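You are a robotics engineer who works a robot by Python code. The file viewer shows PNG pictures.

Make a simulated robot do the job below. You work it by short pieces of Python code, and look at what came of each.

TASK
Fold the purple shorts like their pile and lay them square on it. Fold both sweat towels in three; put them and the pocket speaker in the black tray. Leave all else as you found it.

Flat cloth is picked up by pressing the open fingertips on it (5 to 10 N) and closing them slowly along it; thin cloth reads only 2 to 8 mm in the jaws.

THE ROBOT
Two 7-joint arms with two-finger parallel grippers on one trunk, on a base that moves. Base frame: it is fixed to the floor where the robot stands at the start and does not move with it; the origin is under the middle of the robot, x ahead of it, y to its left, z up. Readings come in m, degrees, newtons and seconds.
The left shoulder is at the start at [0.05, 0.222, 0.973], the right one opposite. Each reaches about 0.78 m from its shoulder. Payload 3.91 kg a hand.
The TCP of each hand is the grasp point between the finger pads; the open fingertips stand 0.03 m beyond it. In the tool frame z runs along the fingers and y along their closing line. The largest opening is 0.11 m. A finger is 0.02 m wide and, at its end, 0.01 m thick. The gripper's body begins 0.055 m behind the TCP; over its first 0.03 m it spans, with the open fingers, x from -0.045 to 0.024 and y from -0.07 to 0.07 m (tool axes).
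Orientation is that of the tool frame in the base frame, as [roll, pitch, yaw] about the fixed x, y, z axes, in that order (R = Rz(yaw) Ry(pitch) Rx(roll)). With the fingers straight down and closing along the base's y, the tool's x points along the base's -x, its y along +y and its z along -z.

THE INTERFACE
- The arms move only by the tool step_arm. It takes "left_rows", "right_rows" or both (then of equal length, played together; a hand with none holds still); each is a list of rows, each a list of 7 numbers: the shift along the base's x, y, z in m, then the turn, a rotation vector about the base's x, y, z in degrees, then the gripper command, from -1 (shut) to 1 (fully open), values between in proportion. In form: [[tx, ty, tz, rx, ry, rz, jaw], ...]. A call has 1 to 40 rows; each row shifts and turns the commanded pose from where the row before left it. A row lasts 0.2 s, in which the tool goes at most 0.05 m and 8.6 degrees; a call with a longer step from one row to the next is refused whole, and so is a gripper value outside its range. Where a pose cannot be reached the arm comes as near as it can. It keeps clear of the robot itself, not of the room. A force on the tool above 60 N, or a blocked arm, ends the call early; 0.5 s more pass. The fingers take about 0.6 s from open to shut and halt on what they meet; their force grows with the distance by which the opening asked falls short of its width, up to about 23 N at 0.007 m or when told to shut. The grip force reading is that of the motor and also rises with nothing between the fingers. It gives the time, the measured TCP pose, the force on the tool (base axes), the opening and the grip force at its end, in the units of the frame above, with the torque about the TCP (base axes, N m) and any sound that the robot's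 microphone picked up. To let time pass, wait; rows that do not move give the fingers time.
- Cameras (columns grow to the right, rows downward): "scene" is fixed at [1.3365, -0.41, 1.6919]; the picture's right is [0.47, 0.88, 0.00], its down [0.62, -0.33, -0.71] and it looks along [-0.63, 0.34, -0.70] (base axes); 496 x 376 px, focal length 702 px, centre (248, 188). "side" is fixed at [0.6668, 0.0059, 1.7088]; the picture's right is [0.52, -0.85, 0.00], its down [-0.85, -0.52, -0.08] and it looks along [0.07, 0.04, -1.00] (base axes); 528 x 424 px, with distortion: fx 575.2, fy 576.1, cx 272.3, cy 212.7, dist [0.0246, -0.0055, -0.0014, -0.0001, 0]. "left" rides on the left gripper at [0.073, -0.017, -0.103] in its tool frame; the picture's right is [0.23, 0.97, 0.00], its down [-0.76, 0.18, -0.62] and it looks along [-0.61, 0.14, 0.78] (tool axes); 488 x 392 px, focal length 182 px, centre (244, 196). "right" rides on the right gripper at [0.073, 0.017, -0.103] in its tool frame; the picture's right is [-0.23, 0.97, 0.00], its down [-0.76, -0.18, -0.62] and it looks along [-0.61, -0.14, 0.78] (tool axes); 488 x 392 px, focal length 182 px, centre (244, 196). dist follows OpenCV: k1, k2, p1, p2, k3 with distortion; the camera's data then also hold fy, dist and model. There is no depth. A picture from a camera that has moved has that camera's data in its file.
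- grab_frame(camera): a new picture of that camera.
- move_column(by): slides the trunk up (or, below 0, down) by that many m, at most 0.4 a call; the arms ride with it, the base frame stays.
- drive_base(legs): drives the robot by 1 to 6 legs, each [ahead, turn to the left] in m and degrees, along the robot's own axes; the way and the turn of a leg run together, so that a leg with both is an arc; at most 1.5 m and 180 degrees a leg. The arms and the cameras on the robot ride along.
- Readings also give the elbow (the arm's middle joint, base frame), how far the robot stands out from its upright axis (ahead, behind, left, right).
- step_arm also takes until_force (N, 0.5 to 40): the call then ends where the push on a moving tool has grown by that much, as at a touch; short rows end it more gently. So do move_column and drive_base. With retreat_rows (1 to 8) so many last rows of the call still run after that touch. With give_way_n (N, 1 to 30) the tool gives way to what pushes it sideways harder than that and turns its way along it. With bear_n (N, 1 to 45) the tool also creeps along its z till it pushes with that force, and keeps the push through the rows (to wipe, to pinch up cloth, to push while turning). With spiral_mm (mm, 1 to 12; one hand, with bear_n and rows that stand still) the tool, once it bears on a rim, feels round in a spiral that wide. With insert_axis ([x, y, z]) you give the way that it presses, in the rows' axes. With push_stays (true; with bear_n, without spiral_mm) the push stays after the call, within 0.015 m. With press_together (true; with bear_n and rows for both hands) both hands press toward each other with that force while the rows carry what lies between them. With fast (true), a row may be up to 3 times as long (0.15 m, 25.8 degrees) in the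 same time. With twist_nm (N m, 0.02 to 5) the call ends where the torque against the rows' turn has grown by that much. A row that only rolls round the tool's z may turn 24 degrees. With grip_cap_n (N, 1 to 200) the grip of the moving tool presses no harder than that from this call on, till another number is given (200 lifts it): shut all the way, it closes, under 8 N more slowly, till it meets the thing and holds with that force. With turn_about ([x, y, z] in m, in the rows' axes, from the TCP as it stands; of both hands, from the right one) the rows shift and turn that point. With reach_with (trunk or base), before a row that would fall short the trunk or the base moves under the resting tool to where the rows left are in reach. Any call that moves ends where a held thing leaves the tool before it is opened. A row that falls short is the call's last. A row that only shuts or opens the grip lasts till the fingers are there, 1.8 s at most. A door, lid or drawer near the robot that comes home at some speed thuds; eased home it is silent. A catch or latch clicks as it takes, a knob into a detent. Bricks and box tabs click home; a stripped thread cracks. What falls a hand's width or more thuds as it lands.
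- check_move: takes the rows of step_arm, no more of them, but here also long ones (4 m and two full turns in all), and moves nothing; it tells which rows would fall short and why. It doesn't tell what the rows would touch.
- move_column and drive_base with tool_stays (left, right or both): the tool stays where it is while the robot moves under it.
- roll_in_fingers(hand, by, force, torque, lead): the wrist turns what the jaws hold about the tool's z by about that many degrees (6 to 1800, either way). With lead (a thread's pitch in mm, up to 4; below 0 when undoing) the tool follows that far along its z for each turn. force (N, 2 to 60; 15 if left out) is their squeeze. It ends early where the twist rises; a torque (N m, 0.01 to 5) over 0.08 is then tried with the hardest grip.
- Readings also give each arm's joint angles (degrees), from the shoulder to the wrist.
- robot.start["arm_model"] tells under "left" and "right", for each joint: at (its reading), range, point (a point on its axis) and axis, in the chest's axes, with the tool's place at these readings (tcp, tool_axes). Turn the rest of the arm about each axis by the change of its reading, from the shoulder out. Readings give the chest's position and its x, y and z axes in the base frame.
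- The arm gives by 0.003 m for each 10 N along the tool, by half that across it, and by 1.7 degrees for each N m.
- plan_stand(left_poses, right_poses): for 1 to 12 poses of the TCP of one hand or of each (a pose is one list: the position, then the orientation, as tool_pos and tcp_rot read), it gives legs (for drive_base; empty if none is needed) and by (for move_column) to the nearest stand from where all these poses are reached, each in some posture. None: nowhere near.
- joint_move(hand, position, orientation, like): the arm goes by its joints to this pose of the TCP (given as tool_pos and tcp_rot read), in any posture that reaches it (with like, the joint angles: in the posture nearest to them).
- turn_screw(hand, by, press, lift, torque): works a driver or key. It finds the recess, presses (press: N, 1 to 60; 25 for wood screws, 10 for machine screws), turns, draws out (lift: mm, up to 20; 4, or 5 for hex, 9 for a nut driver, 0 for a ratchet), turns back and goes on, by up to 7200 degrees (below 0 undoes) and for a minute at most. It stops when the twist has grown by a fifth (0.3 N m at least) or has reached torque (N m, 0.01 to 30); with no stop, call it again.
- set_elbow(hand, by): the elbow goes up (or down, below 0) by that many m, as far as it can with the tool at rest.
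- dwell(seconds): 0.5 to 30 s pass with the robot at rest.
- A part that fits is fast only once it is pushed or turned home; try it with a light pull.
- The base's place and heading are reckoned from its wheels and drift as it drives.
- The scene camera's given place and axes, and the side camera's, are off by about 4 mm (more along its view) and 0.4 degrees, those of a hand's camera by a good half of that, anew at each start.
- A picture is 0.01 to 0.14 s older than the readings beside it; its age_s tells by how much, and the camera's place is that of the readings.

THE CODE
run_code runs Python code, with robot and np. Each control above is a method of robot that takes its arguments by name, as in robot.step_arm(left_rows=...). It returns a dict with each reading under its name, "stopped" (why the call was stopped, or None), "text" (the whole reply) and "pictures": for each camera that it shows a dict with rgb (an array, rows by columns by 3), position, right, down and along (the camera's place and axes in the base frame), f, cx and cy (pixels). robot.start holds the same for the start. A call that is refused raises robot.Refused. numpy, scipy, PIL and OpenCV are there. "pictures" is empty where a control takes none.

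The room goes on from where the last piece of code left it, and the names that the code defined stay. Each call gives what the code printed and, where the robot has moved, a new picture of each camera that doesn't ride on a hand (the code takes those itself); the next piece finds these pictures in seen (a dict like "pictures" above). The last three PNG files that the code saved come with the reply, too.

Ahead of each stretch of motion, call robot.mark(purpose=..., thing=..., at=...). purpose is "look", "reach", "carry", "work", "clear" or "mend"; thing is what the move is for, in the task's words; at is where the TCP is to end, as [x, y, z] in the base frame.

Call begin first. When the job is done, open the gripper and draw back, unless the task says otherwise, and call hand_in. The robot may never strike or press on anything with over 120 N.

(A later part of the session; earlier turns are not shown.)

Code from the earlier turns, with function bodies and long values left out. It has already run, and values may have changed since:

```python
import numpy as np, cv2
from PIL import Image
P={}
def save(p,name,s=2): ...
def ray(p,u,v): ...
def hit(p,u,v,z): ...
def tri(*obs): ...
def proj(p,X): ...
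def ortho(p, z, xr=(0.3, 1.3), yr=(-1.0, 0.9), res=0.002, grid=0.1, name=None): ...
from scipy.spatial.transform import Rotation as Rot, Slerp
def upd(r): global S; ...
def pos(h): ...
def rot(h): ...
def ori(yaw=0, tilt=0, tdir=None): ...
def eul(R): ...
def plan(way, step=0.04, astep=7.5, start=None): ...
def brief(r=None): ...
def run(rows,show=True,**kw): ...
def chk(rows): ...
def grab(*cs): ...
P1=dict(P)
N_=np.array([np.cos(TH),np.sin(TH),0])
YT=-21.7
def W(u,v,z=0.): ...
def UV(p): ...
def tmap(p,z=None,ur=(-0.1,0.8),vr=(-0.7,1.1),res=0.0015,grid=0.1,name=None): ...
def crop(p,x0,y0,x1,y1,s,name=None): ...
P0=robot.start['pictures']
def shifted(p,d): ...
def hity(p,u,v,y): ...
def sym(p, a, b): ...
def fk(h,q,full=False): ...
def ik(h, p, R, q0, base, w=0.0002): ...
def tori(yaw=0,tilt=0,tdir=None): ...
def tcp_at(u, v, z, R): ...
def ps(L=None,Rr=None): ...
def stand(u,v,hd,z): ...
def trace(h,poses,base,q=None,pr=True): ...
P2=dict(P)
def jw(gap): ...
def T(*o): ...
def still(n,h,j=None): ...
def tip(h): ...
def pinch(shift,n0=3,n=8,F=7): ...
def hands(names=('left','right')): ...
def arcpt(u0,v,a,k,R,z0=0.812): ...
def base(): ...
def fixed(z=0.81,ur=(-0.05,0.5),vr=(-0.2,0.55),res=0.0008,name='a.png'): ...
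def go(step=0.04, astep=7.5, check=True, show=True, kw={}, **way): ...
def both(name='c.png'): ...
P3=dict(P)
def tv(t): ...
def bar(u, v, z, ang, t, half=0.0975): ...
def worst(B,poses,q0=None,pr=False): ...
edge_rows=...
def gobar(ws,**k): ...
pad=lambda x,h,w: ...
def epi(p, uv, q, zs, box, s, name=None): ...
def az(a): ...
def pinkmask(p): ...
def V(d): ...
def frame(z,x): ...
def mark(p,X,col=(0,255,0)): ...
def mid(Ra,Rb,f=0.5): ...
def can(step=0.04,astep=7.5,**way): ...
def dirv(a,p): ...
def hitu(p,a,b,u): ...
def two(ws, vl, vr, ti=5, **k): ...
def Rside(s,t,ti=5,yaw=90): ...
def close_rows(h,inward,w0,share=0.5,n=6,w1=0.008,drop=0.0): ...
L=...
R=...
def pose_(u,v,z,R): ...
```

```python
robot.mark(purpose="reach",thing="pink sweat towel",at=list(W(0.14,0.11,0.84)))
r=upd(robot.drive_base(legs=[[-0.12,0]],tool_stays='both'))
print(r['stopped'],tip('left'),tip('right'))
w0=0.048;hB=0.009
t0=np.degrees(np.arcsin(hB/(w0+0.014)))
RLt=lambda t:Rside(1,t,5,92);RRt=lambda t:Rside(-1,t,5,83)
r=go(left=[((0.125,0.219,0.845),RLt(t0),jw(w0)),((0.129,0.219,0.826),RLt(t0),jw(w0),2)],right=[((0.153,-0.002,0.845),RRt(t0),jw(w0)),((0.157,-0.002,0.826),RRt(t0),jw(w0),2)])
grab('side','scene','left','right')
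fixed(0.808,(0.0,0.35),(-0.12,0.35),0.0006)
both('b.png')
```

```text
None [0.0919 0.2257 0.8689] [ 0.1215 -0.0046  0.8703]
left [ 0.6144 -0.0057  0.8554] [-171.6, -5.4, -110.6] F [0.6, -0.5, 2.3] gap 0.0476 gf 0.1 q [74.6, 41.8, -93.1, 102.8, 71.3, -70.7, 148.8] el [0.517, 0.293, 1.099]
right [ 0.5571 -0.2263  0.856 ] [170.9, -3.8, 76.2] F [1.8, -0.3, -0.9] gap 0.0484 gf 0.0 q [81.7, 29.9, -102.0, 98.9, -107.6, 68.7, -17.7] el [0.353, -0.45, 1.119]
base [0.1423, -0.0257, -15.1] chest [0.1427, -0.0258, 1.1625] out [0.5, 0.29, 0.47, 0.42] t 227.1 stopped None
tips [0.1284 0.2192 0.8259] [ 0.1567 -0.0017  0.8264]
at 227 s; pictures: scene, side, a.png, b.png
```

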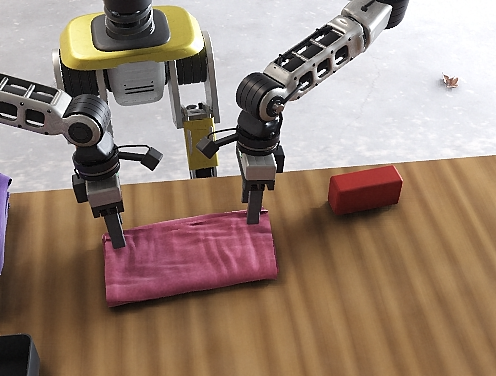

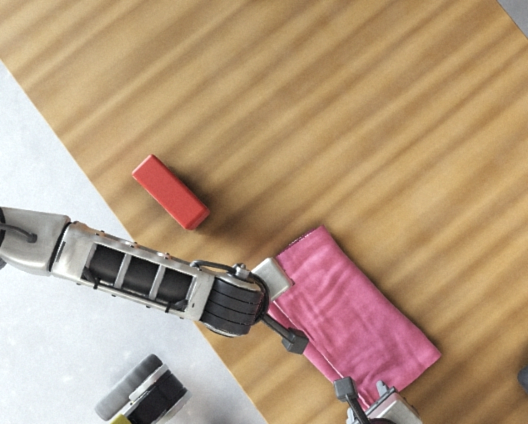

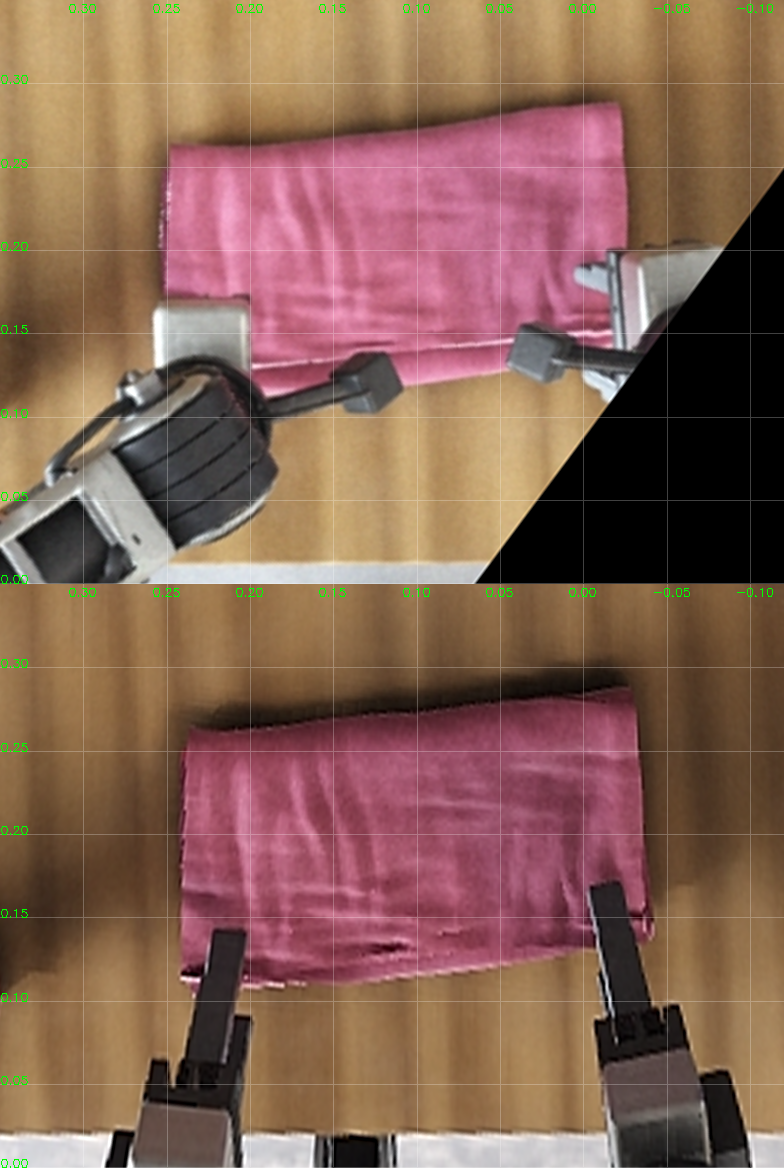

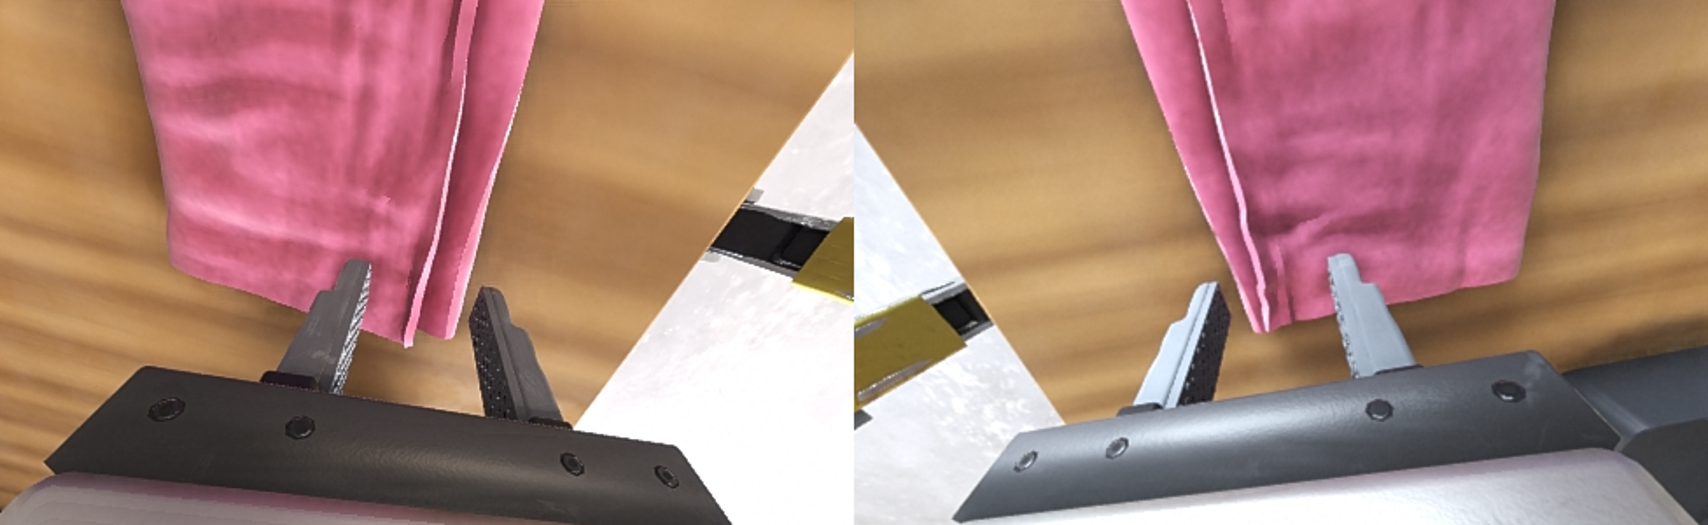

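```python
robot.mark(purpose="reach",thing="pink sweat towel",at=list(W(0.155,0.11,0.835)))
go(left=[((0.131,0.219,0.809),None,None,2)],right=[((0.160,-0.002,0.809),None,None,2)],show=False)
run({h:still(4,h) for h in ('left','right')},bear_n=7,insert_axis=[0,0,-1])
print(tip('left'),tip('right'))
iL=az(2);iR=az(7)
print(iL,iR,N_)
rows={'left':edge_rows('left',RLt,iL,w0,hB,0.85,9,0.012),'right':edge_rows('right',RRt,iR,w0,hB,0.85,9,0.012)}
run(rows,bear_n=6,insert_axis=[0,0,-1])
print(tip('left'),tip('right'))
grab('side','scene','left','right')
fixed(0.808,(0.0,0.35),(-0.12,0.35),0.0006)
both('b.png')
```

```text
tips [0.1313 0.2189 0.8098] [ 0.1598 -0.0021  0.8097]
left [ 0.6168 -0.0068  0.8355] [-171.4, -5.4, -110.7] F [-0.9, 1.0, 5.3] gap 0.0478 gf 0.1 q [72.4, 40.8, -93.7, 100.4, 69.3, -68.5, 148.2] el [0.516, 0.288, 1.089]
right [ 0.5597 -0.2279  0.8364] [170.7, -3.9, 76.1] F [-0.9, -2.6, 5.9] gap 0.0484 gf 0.0 q [79.5, 29.1, -102.8, 96.6, -109.5, 66.7, -18.3] el [0.353, -0.447, 1.109]
base [0.1423, -0.0257, -15.1] chest [0.1422, -0.0257, 1.1626] out [0.5, 0.29, 0.46, 0.42] t 228.9 stopped None
[0.1311 0.219  0.806 ] [ 0.1598 -0.0021  0.8069]
[ 0.9415 -0.3371  0.    ] [ 0.9673 -0.2538  0.    ] [ 0.9291 -0.3697  0.    ]
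left [ 0.625  -0.0103  0.8349] [-159.5, -5.2, -111.7] F [-1.6, -0.7, 6.6] gap 0.0136 gf 23.3 q [69.8, 43.5, -94.1, 106.4, 53.7, -63.1, 156.0] el [0.507, 0.302, 1.082]
right [ 0.5689 -0.229   0.836 ] [158.9, -2.2, 76.6] F [0.2, -0.8, 5.2] gap 0.0133 gf 23.3 q [79.0, 29.5, -105.3, 101.9, -125.9, 65.6, -7.6] el [0.351, -0.448, 1.106]
base [0.1422, -0.0256, -15.1] chest [0.1417, -0.0256, 1.1625] out [0.5, 0.29, 0.47, 0.42] t 231.6 stopped None
[0.146  0.219  0.8069] [0.1748 0.0002 0.808 ]
at 232 s; pictures: scene, side, a.png, b.png
```

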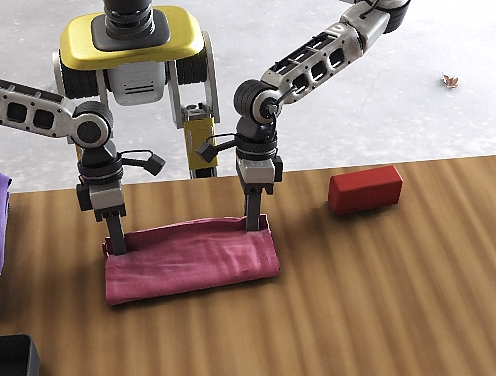

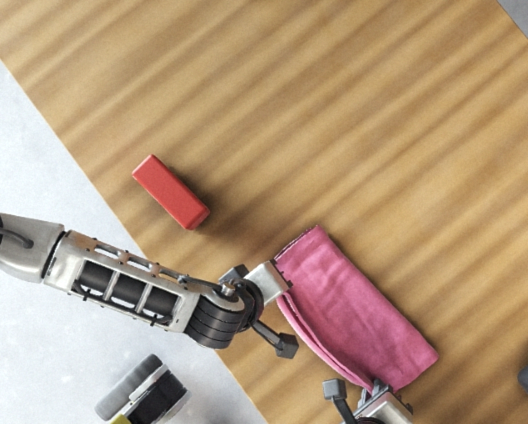

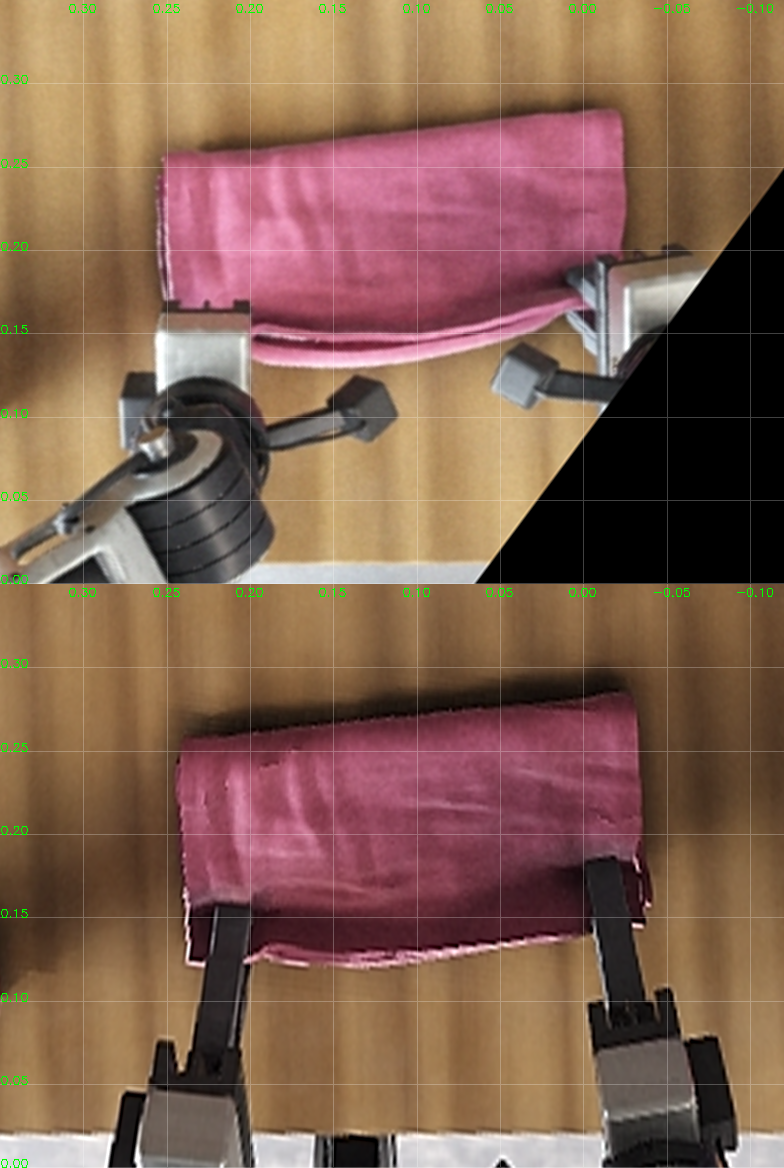

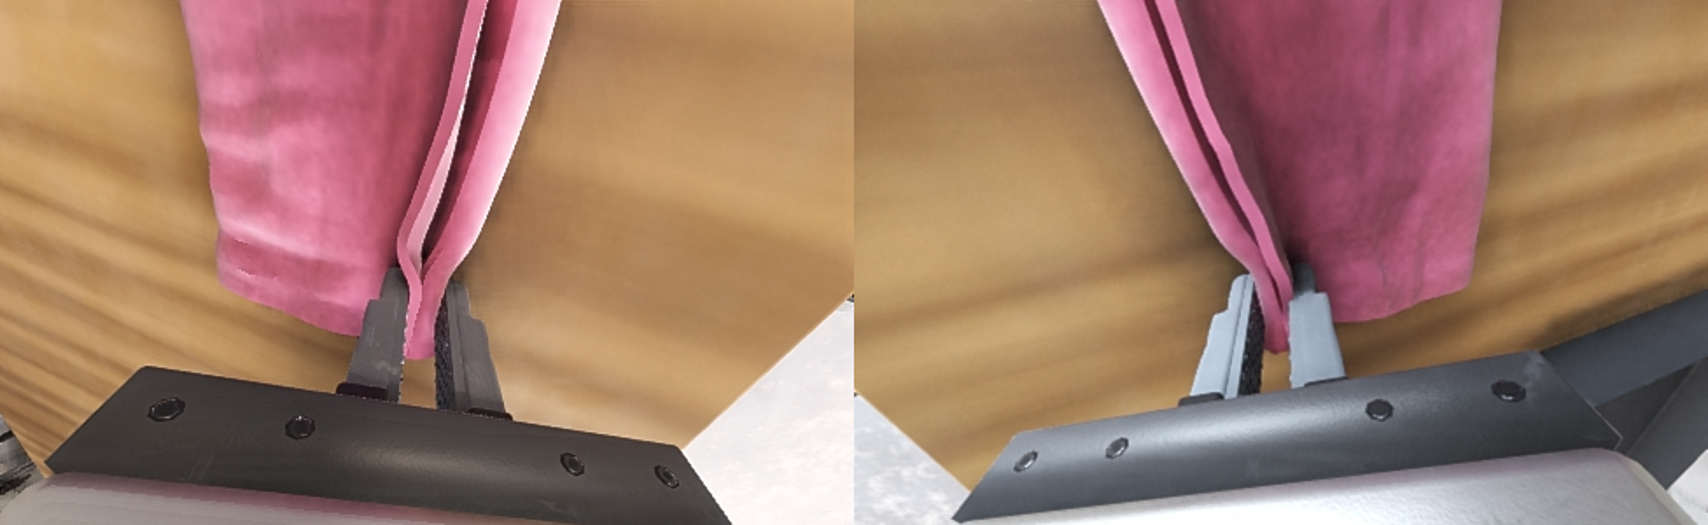

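```python
robot.mark(purpose="carry",thing="pink sweat towel",at=list(W(0.24,0.10,1.06)))
def RsideH(s,t,hd,ti=5):
    return Rot.from_euler('z',hd,degrees=True)*Rside(s,t,ti,90)
def pair(u,v,z,t,hd,half,jaw=None,n=None,ti=5):
    a=np.radians(hd);du,dv=-np.sin(a)*half,np.cos(a)*half
    ex=(jaw,) if n is None else (jaw,n)
    return ((u+du,v+dv,z),RsideH(1,t,hd,ti),*ex),((u-du,v-dv,z),RsideH(-1,t,hd,ti),*ex)
def gopair(ws,**k):
    ps=[pair(*w) for w in ws]
    return go(left=[p[0] for p in ps],right=[p[1] for p in ps],**k)
HF=0.1106
gopair([(0.172,0.111,0.86,20,7,HF),(0.205,0.113,0.925,20,6.6,HF),(0.235,0.105,1.04,24,6.6,HF)],step=0.028)
grab('side','scene','left','right')
both('b.png')
```

```text
left [ 0.6924 -0.0431  1.0646] [-156.3, -4.6, -106.9] F [-0.3, -2.0, -1.3] gap 0.0128 gf 21.4 q [93.7, 35.9, -80.7, 95.7, 76.2, -84.8, 149.0] el [0.535, 0.262, 1.181]
right [ 0.6336 -0.263   1.0648] [156.3, -4.5, 77.1] F [-0.1, -1.3, -0.1] gap 0.0119 gf 22.7 q [101.2, 31.5, -90.8, 93.5, -98.8, 78.9, -28.0] el [0.346, -0.455, 1.213]
base [0.1422, -0.0257, -15.1] chest [0.143, -0.0259, 1.1619] out [0.57, 0.29, 0.45, 0.42] t 234.0 stopped None
tips [0.2225 0.2148 1.0372] [ 0.2485 -0.0061  1.0374]
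at 235 s; pictures: scene, side, b.png
```

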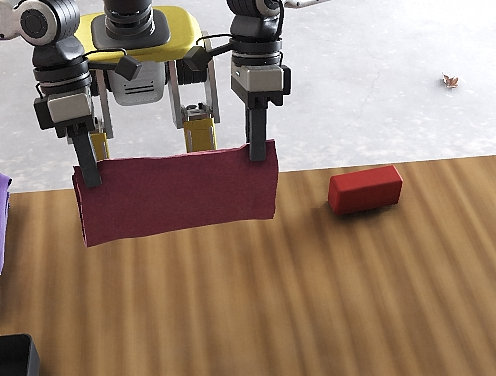

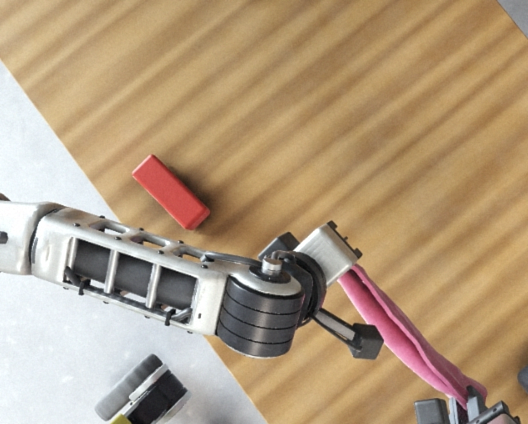

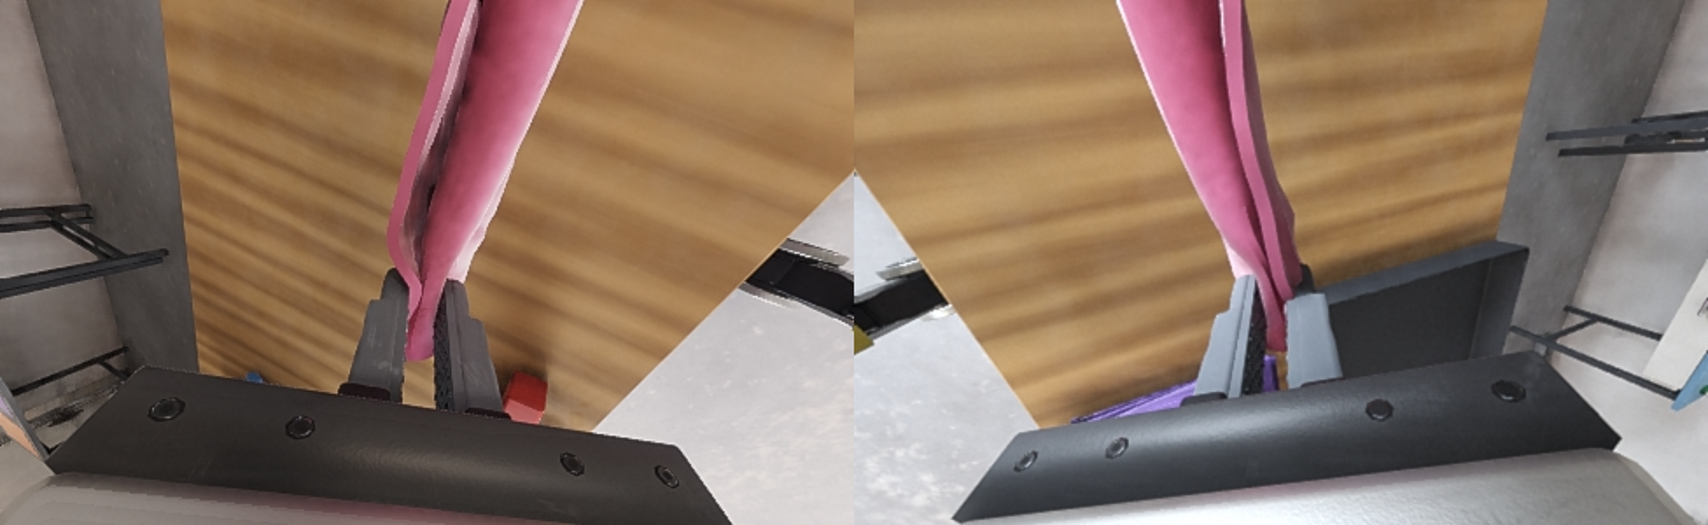

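```python
ims=[]
for D in (P0,P1,P2,P3):
    try:
        ims.append(np.hstack([D['left']['rgb'],D['right']['rgb']]))
        print({k:UV(D[k]['position']).round(2) for k in ('left','right')})
    except Exception as e: print('x',e)
Image.fromarray(np.vstack(ims)).save('a.png')
print(base())
```

```text
{'left': array([-0.16,  0.34,  1.11]), 'right': array([-0.12, -0.07,  1.07])}
{'left': array([-0.19,  0.44,  1.33]), 'right': array([-0.05, -0.18,  1.29])}
{'left': array([0.2 , 0.5 , 1.33]), 'right': array([ 0.24, -0.14,  1.29])}
{'left': array([0.02, 0.37, 1.03]), 'right': array([-0.03,  0.01,  1.05])}
(0.1422, -0.0257, -15.1, 1.1619)
at 235 s; pictures: a.png
```

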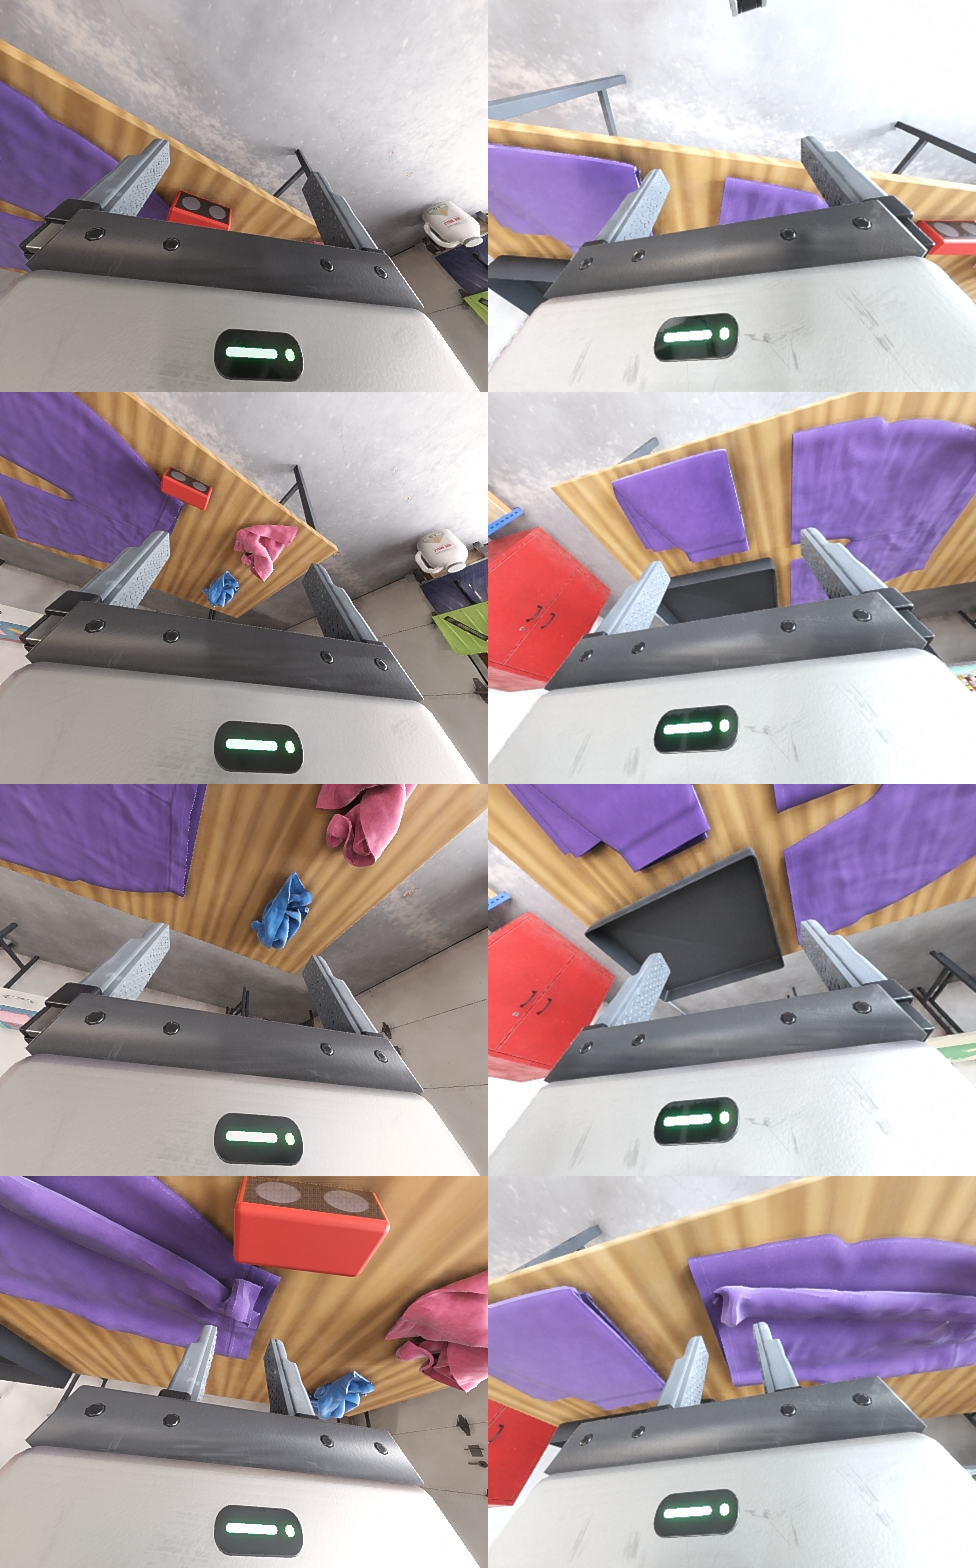

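```python
robot.mark(purpose="carry",thing="pink sweat towel",at=list(W(0.42,-0.19,1.06)))
r=upd(robot.drive_base(legs=[[-0.14,0],[0,-76.6],[0.405,70]]))
print(r['text'][:300]);brief()
b=base();print(UV(np.array([b[0],b[1],0])),b[2]-YT,tip('left'),tip('right'))
grab('side','scene','left','right')
both('b.png')
```

```text
clock: 243.1
left_tool_pos: [0.7485, -0.4101, 1.0644]
left_tcp_rot: [-156.3, -4.7, -115.4]
left_contact_force: [-0.6, -1.2, -0.3]
left_moment: [0.22, -0.02, -0.06]
left_finger_gap: 0.0104
left_gripper_force: 16.0
left_joint angles: [93.5, 36.0, -80.5, 95.9, 76.1, -84.9, 148.9]
left_elbow: [0.637, -0
left [ 0.7485 -0.4101  1.0644] [-156.3, -4.7, -115.4] F [-0.6, -1.2, -0.3] gap 0.0104 gf 16.0 q [93.5, 36.0, -80.5, 95.9, 76.1, -84.9, 148.9] el [0.637, -0.086, 1.18]
right [ 0.6583 -0.6189  1.0644] [156.1, -4.6, 68.5] F [2.0, 0.5, -1.2] gap 0.0101 gf 19.2 q [101.0, 31.5, -90.8, 93.7, -99.0, 78.8, -27.7] el [0.345, -0.768, 1.212]
base [0.2071, -0.3135, -23.8] chest [0.2078, -0.3129, 1.162] out [0.56, 0.29, 0.45, 0.42] t 243.1 stopped None
[-0.1407 -0.2147  0.    ] -2.1000000000000014 [ 0.41   -0.1073  1.037 ] [ 0.4036 -0.3294  1.0371]
at 243 s; pictures: scene, side, b.png
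```

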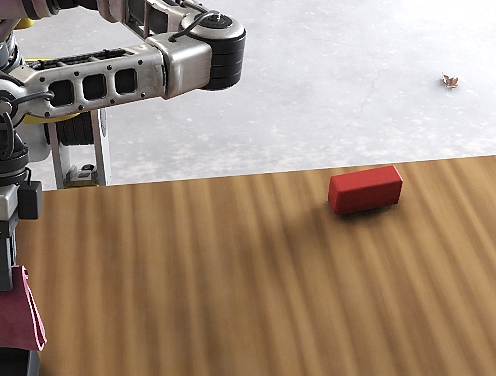

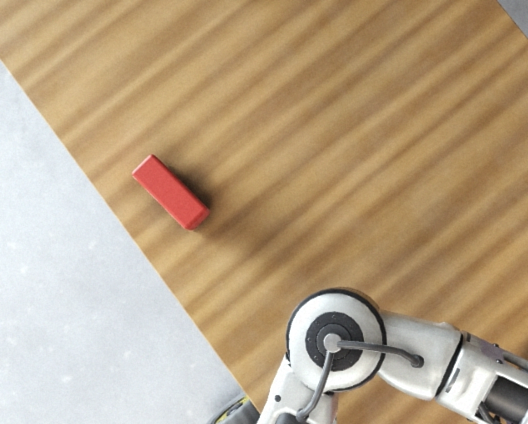

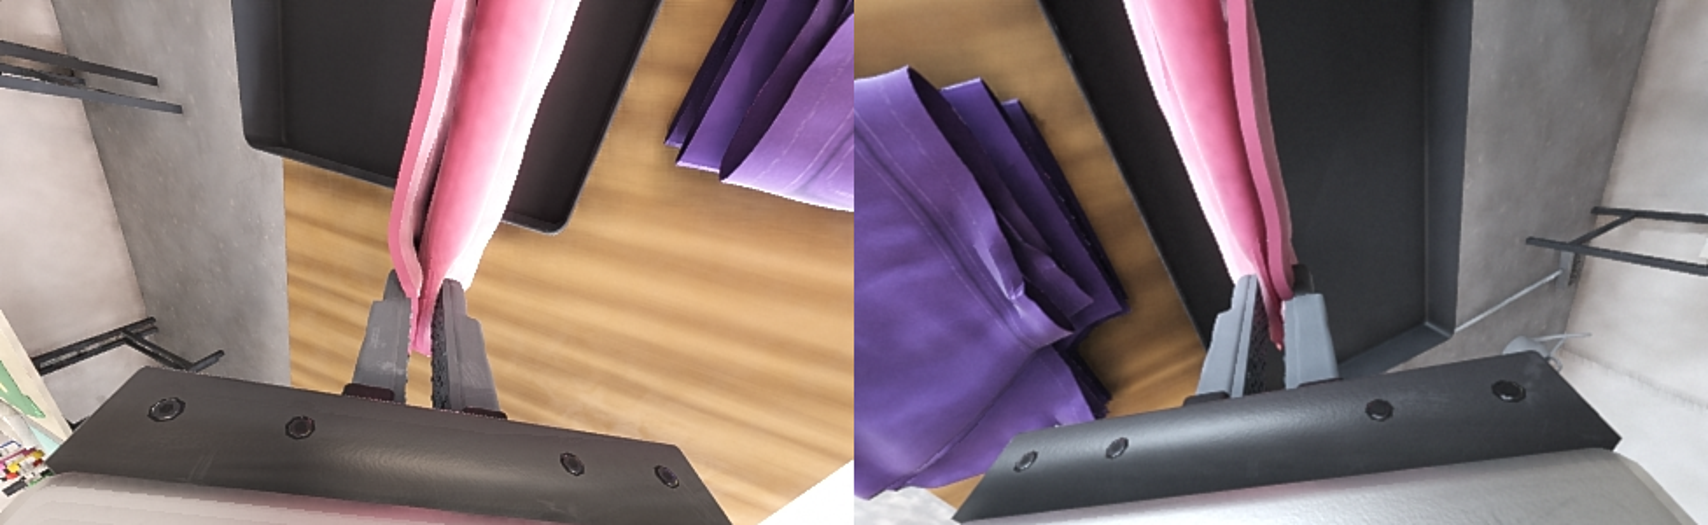

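```python
Pt={k:P[k] for k in ('left','right')}
tmap(P['left'],0.869,(0.25,0.78),(-0.66,0.0),0.0009,0.05,'a.png')
tmap(P['right'],0.869,(0.25,0.78),(-0.66,0.0),0.0009,0.05,'b.png')
s=1708/976
for nm,x,y in (('left',250,146),('left',560,232),('left',655,2),('left',235,2)):
    print(nm,hitu(P[nm],x/s,y/s,0.869))
for nm,x,y in (('right',1455-854,335),('right',1472-854,2),('right',1040-854,2),('right',1205-854,340)):
    print(nm,hitu(P[nm],x/s,y/s,0.869))
print('floor',hitu(P['right'],(1425-854)/s,322/s,0.803),hitu(P['right'],(1438-854)/s,5/s,0.803),hitu(P['left'],281/s,135/s,0.803))
```

```text
left [ 0.869  -0.0973  0.7049]
left [ 0.869  -2.4948 17.93  ]
left [ 0.869   5.8417 19.8399]
left [ 0.869  -0.2673  0.7108]
right [ 0.869  -0.7498  0.7147]
right [ 0.869  -0.1958  0.7121]
right [ 0.869  -5.6414 17.8401]
right [ 0.869  12.2253 25.1214]
floor [ 0.803  -0.6923  0.694 ] [ 0.803  -0.1914  0.7204] [ 0.803  -0.1253  0.7057]
at 243 s; pictures: a.png, b.png
```

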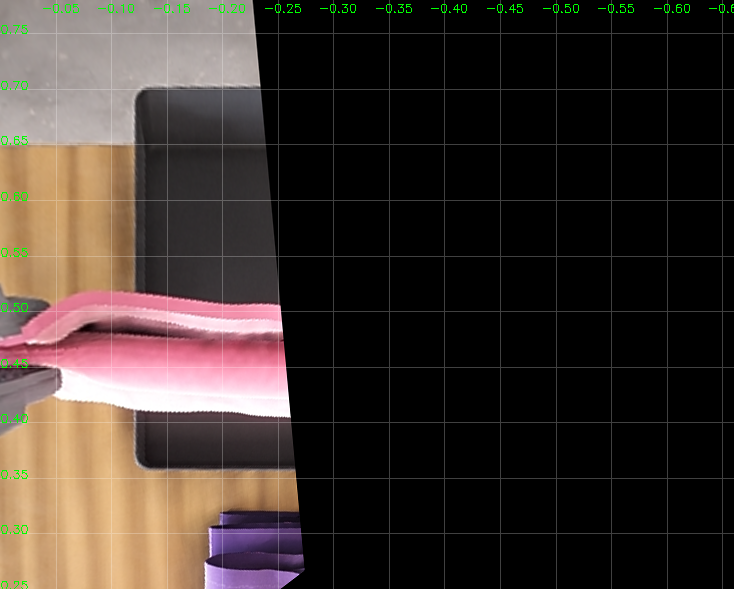

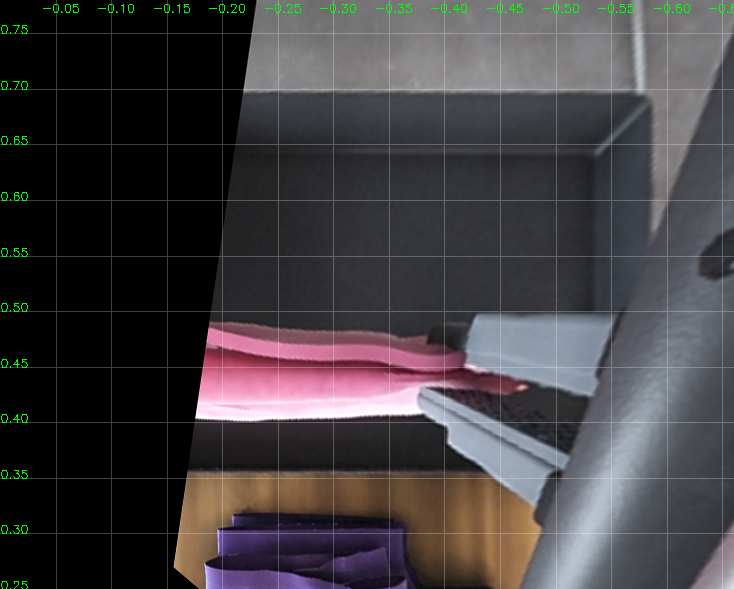

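```python
robot.mark(purpose="carry",thing="pink sweat towel",at=list(W(0.49,-0.295,0.845)))
VC=-0.295
ws=[(0.52,-0.26,1.02,36,-1,HF),(0.60,VC,0.975,50,0,HF),(0.617,VC,0.935,52,0,HF),(0.607,VC,0.912,52,0,HF),(0.575,VC,0.885,50,0,HF),(0.54,VC,0.853,46,0,HF),(0.512,VC,0.826,40,0,HF)]
ps=[pair(*w) for w in ws]
print(can(left=[p[0] for p in ps],right=[p[1] for p in ps],step=0.025))
b=base()
trace('left',[pose_(*p[0][0],p[0][1]) for p in ps],b);trace('right',[pose_(*p[1][0],p[1][1]) for p in ps],b)
```

```text
(True, 'every row is in reach')
left [ 0.504 -0.146  1.044] err 0.000 0.0 [ 91.  22. -85.  73.  64. -70. 144.] elb z 1.17
left [ 0.577 -0.182  0.994] err 0.000 0.0 [ 85.   9. -90.  52.  48. -50. 148.] elb z 1.13
left [ 0.593 -0.182  0.953] err 0.000 0.0 [ 81.   5. -91.  42.  45. -42. 148.] elb z 1.11
left [ 0.583 -0.182  0.93 ] err 0.000 0.0 [ 78.   6. -92.  45.  41. -42. 152.] elb z 1.10
left [ 0.552 -0.182  0.904] err 0.000 0.0 [ 76.  11. -93.  56.  36. -46. 159.] elb z 1.09
left [ 0.519 -0.182  0.874] err 0.000 0.0 [ 74.  14. -94.  63.  36. -49. 163.] elb z 1.08
left [ 0.493 -0.182  0.849] err 0.000 0.0 [ 72.  15. -94.  66.  40. -52. 161.] elb z 1.07
right [ 0.5   -0.373  1.044] err 0.000 0.0 [  96.   28.  -93.   74. -108.   62.  -41.] elb z 1.19
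right [ 0.577 -0.408  0.994] err 0.000 0.0 [  88.   24.  -95.   57. -118.   40.  -46.] elb z 1.15
right [ 0.593 -0.408  0.953] err 0.000 0.0 [  83.   20.  -96.   48. -120.   32.  -47.] elb z 1.12
right [ 0.583 -0.408  0.93 ] err 0.000 0.0 [  81.   21.  -96.   51. -125.   31.  -42.] elb z 1.11
right [ 0.552 -0.408  0.904] err 0.000 0.0 [  78.   26.  -96.   61. -133.   34.  -34.] elb z 1.10
right [ 0.519 -0.408  0.874] err 0.000 0.0 [  76.   30.  -97.   69. -135.   37.  -30.] elb z 1.09
right [ 0.493 -0.408  0.849] err 0.000 0.0 [  75.   31.  -98.   71. -130.   40.  -32.] elb z 1.09
at 243 s; pictures: scene, side
```

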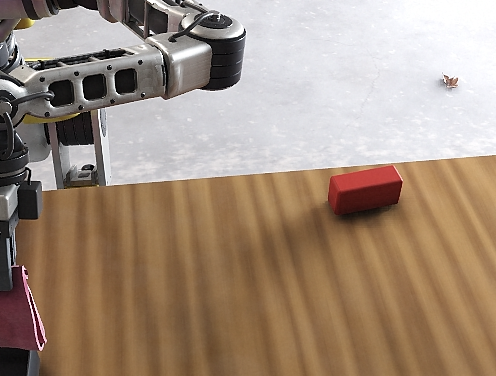

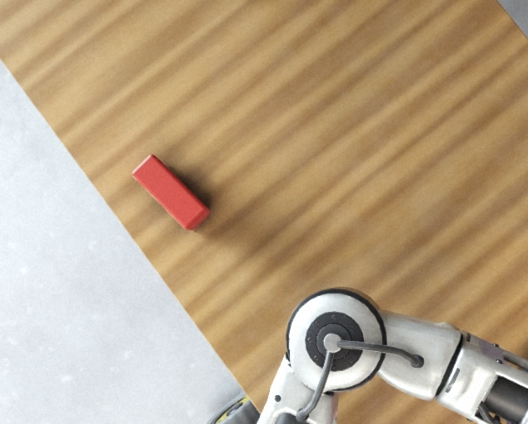

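```python
gopair(ws[:3],step=0.028)
grab('side','scene','left','right')
both('b.png')
```

```text
left [ 0.9007 -0.5541  0.9532] [-128.0, -3.2, -115.5] F [-1.6, -2.8, 1.8] gap 0.0104 gf 15.5 q [79.9, 4.9, -89.3, 42.0, 43.8, -42.7, 147.3] el [0.614, -0.243, 1.11]
right [ 0.8169 -0.7644  0.9531] [127.9, -2.8, 72.7] F [1.0, 0.3, -1.8] gap 0.0099 gf 18.4 q [81.8, 20.7, -93.7, 48.9, -121.0, 33.1, -48.5] el [0.388, -0.729, 1.12]
base [0.2073, -0.3136, -23.7] chest [0.2078, -0.313, 1.1622] out [0.77, 0.29, 0.29, 0.37] t 246.1 stopped None
tips [ 0.6163 -0.1844  0.9348] [ 0.6162 -0.4055  0.9347]
at 247 s; pictures: scene, side, b.png
```

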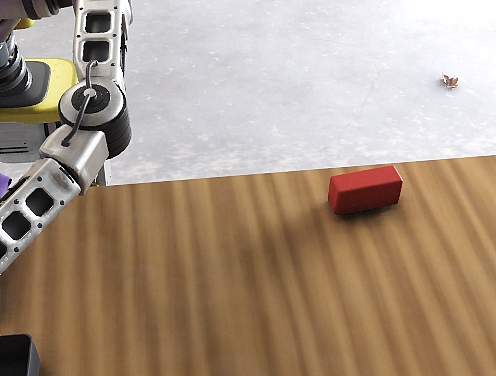

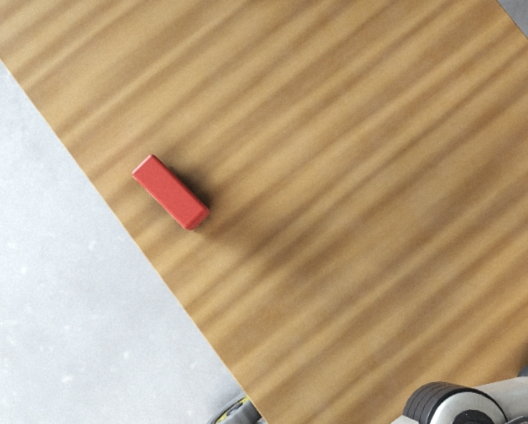

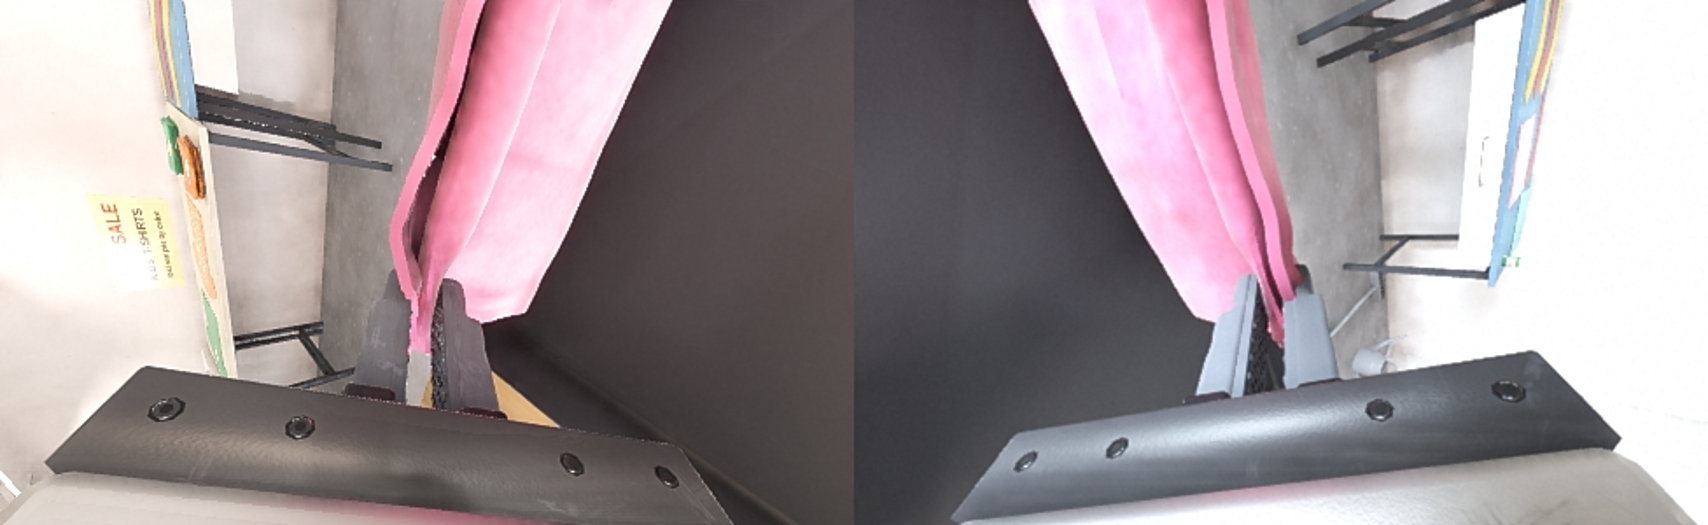

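```python
def hitv(p,x,y,v):
    a=UV(p['position']);b=UV(hit(p,x,y,p['position'][2]-0.1)) if False else None
    d=ray(p,x,y)
    d=d[1] if isinstance(d,tuple) else d
    a=UV(p['position']);b=UV(np.array(p['position'])+np.array(d))
    t=(v-a[1])/(b[1]-a[1]);return a+t*(b-a)
def rayuv(p,x,y):
    d=np.array(p['along'])+np.array(p['right'])*(x-p['cx'])/p['f']+np.array(p['down'])*(y-p['cy'])/p['f']
    a=np.array(p['position']);return a,d
def atz(p,x,y,z):
    a,d=rayuv(p,x,y);return UV(a+d*(z-a[2])/d[2])
for z in (0.83,0.82,0.81,0.805):
    print(z,atz(P['left'],526/s,312/s,z),atz(P['left'],668/s,2/s,z),atz(P['right'],(1197-854)/s,317/s,z),atz(P['right'],(1030-854)/s,2/s,z))
```

```text
0.83 [ 0.6166 -0.1555  0.83  ] [ 0.6172 -0.3184  0.83  ] [ 0.6275 -0.4442  0.83  ] [ 0.6125 -0.2714  0.83  ]
0.82 [ 0.6214 -0.1511  0.82  ] [ 0.6221 -0.322   0.82  ] [ 0.6328 -0.4491  0.82  ] [ 0.6171 -0.2679  0.82  ]
0.81 [ 0.6262 -0.1467  0.81  ] [ 0.6269 -0.3256  0.81  ] [ 0.6381 -0.454   0.81  ] [ 0.6217 -0.2644  0.81  ]
0.805 [ 0.6287 -0.1445  0.805 ] [ 0.6293 -0.3274  0.805 ] [ 0.6408 -0.4565  0.805 ] [ 0.624  -0.2626  0.805 ]
at 247 s; pictures: none, as the robot has not moved
```

```python
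robot.mark(purpose="carry",thing="pink sweat towel",at=list(W(0.49,-0.295,0.848)))
ws2=[(0.624,VC,0.913,54,0,HF,None,2),(0.610,VC,0.897,53,0,HF,None,2),(0.578,VC,0.878,50,0,HF,None,2),(0.543,VC,0.853,45,0,HF,None,2),(0.508,VC,0.826,38,0,HF,None,3)]
gopair(ws2,step=0.028)
grab('side','scene','left','right')
both('b.png')
```

```text
left [ 0.8053 -0.5157  0.8501] [-141.6, -4.1, -114.9] F [1.0, -3.6, 1.1] gap 0.0104 gf 15.9 q [69.8, 15.0, -88.7, 66.2, 40.0, -54.8, 156.7] el [0.618, -0.188, 1.061]
right [ 0.7215 -0.7266  0.8501] [142.0, -4.0, 70.7] F [2.9, -1.1, 0.5] gap 0.0101 gf 18.3 q [75.6, 31.2, -98.1, 71.4, -127.0, 42.0, -33.6] el [0.343, -0.765, 1.093]
base [0.2073, -0.3136, -23.7] chest [0.2079, -0.3129, 1.1616] out [0.67, 0.29, 0.34, 0.43] t 250.0 stopped None
tips [ 0.5084 -0.1841  0.8266] [ 0.5084 -0.4059  0.8265]
at 250 s; pictures: scene, side, b.png
```

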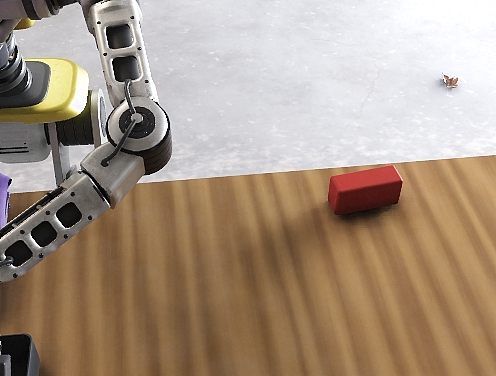

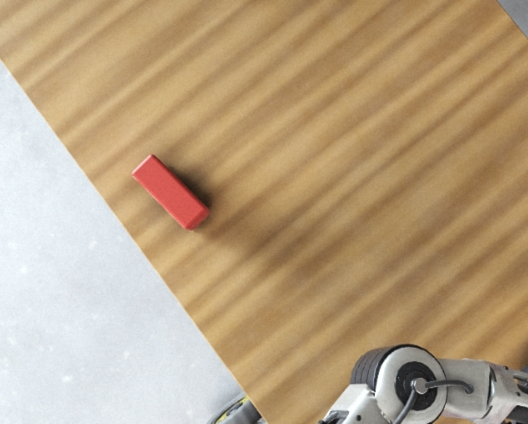

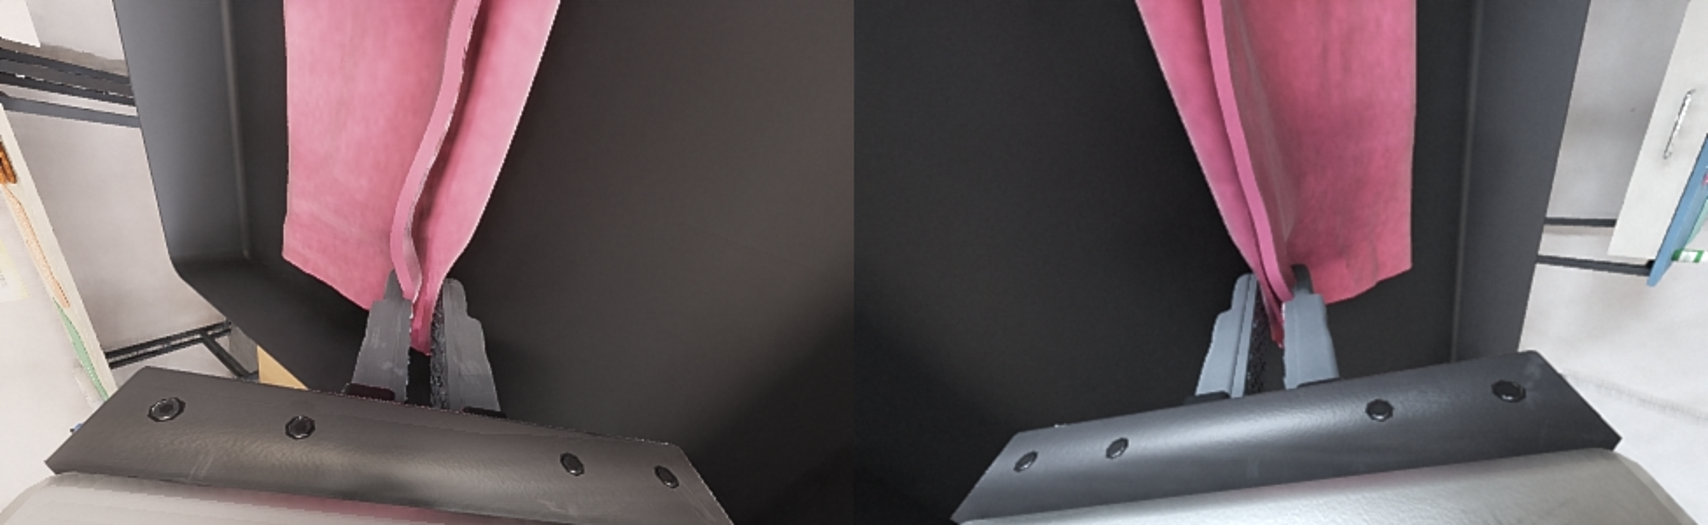

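```python
robot.mark(purpose="clear",thing="pink sweat towel",at=list(W(0.40,-0.295,1.0)))
ws3=[(0.498,VC,0.828,32,0,HF,jw(0.024),3),(0.478,VC,0.826,21,0,HF,jw(0.026),3),(0.453,VC,0.825,10,0,HF,jw(0.026),3),(0.44,VC,0.89,10,0,HF,jw(0.03),2),(0.42,VC+0.02,0.98,18,0,HF+0.01,jw(0.04),3)]
gopair(ws3)
grab('side','scene','left','right')
both('b.png')
tmap(P['left'],0.815,(0.33,0.73),(-0.62,-0.1),0.0008,0.05,'a.png');tmap(P['right'],0.815,(0.33,0.73),(-0.62,-0.1),0.0008,0.05,'c.png')
```

```text
left [ 0.7432 -0.4591  1.0088] [-162.1, -4.6, -113.4] F [1.1, -3.2, -0.9] gap 0.04 gf 0.0 q [85.1, 24.9, -77.6, 85.0, 71.5, -86.7, 149.4] el [0.641, -0.143, 1.142]
right [ 0.6517 -0.688   1.0089] [161.9, -4.9, 69.9] F [2.2, 0.1, -0.3] gap 0.0403 gf 0.1 q [95.0, 37.8, -92.2, 87.2, -96.0, 75.1, -42.3] el [0.323, -0.788, 1.182]
base [0.2072, -0.3136, -23.7] chest [0.208, -0.3132, 1.1615] out [0.6, 0.29, 0.4, 0.45] t 253.4 stopped None
tips [ 0.4204 -0.1543  0.9803] [ 0.4202 -0.3956  0.9805]
at 253 s; pictures: scene, side, b.png, a.png, c.png
```

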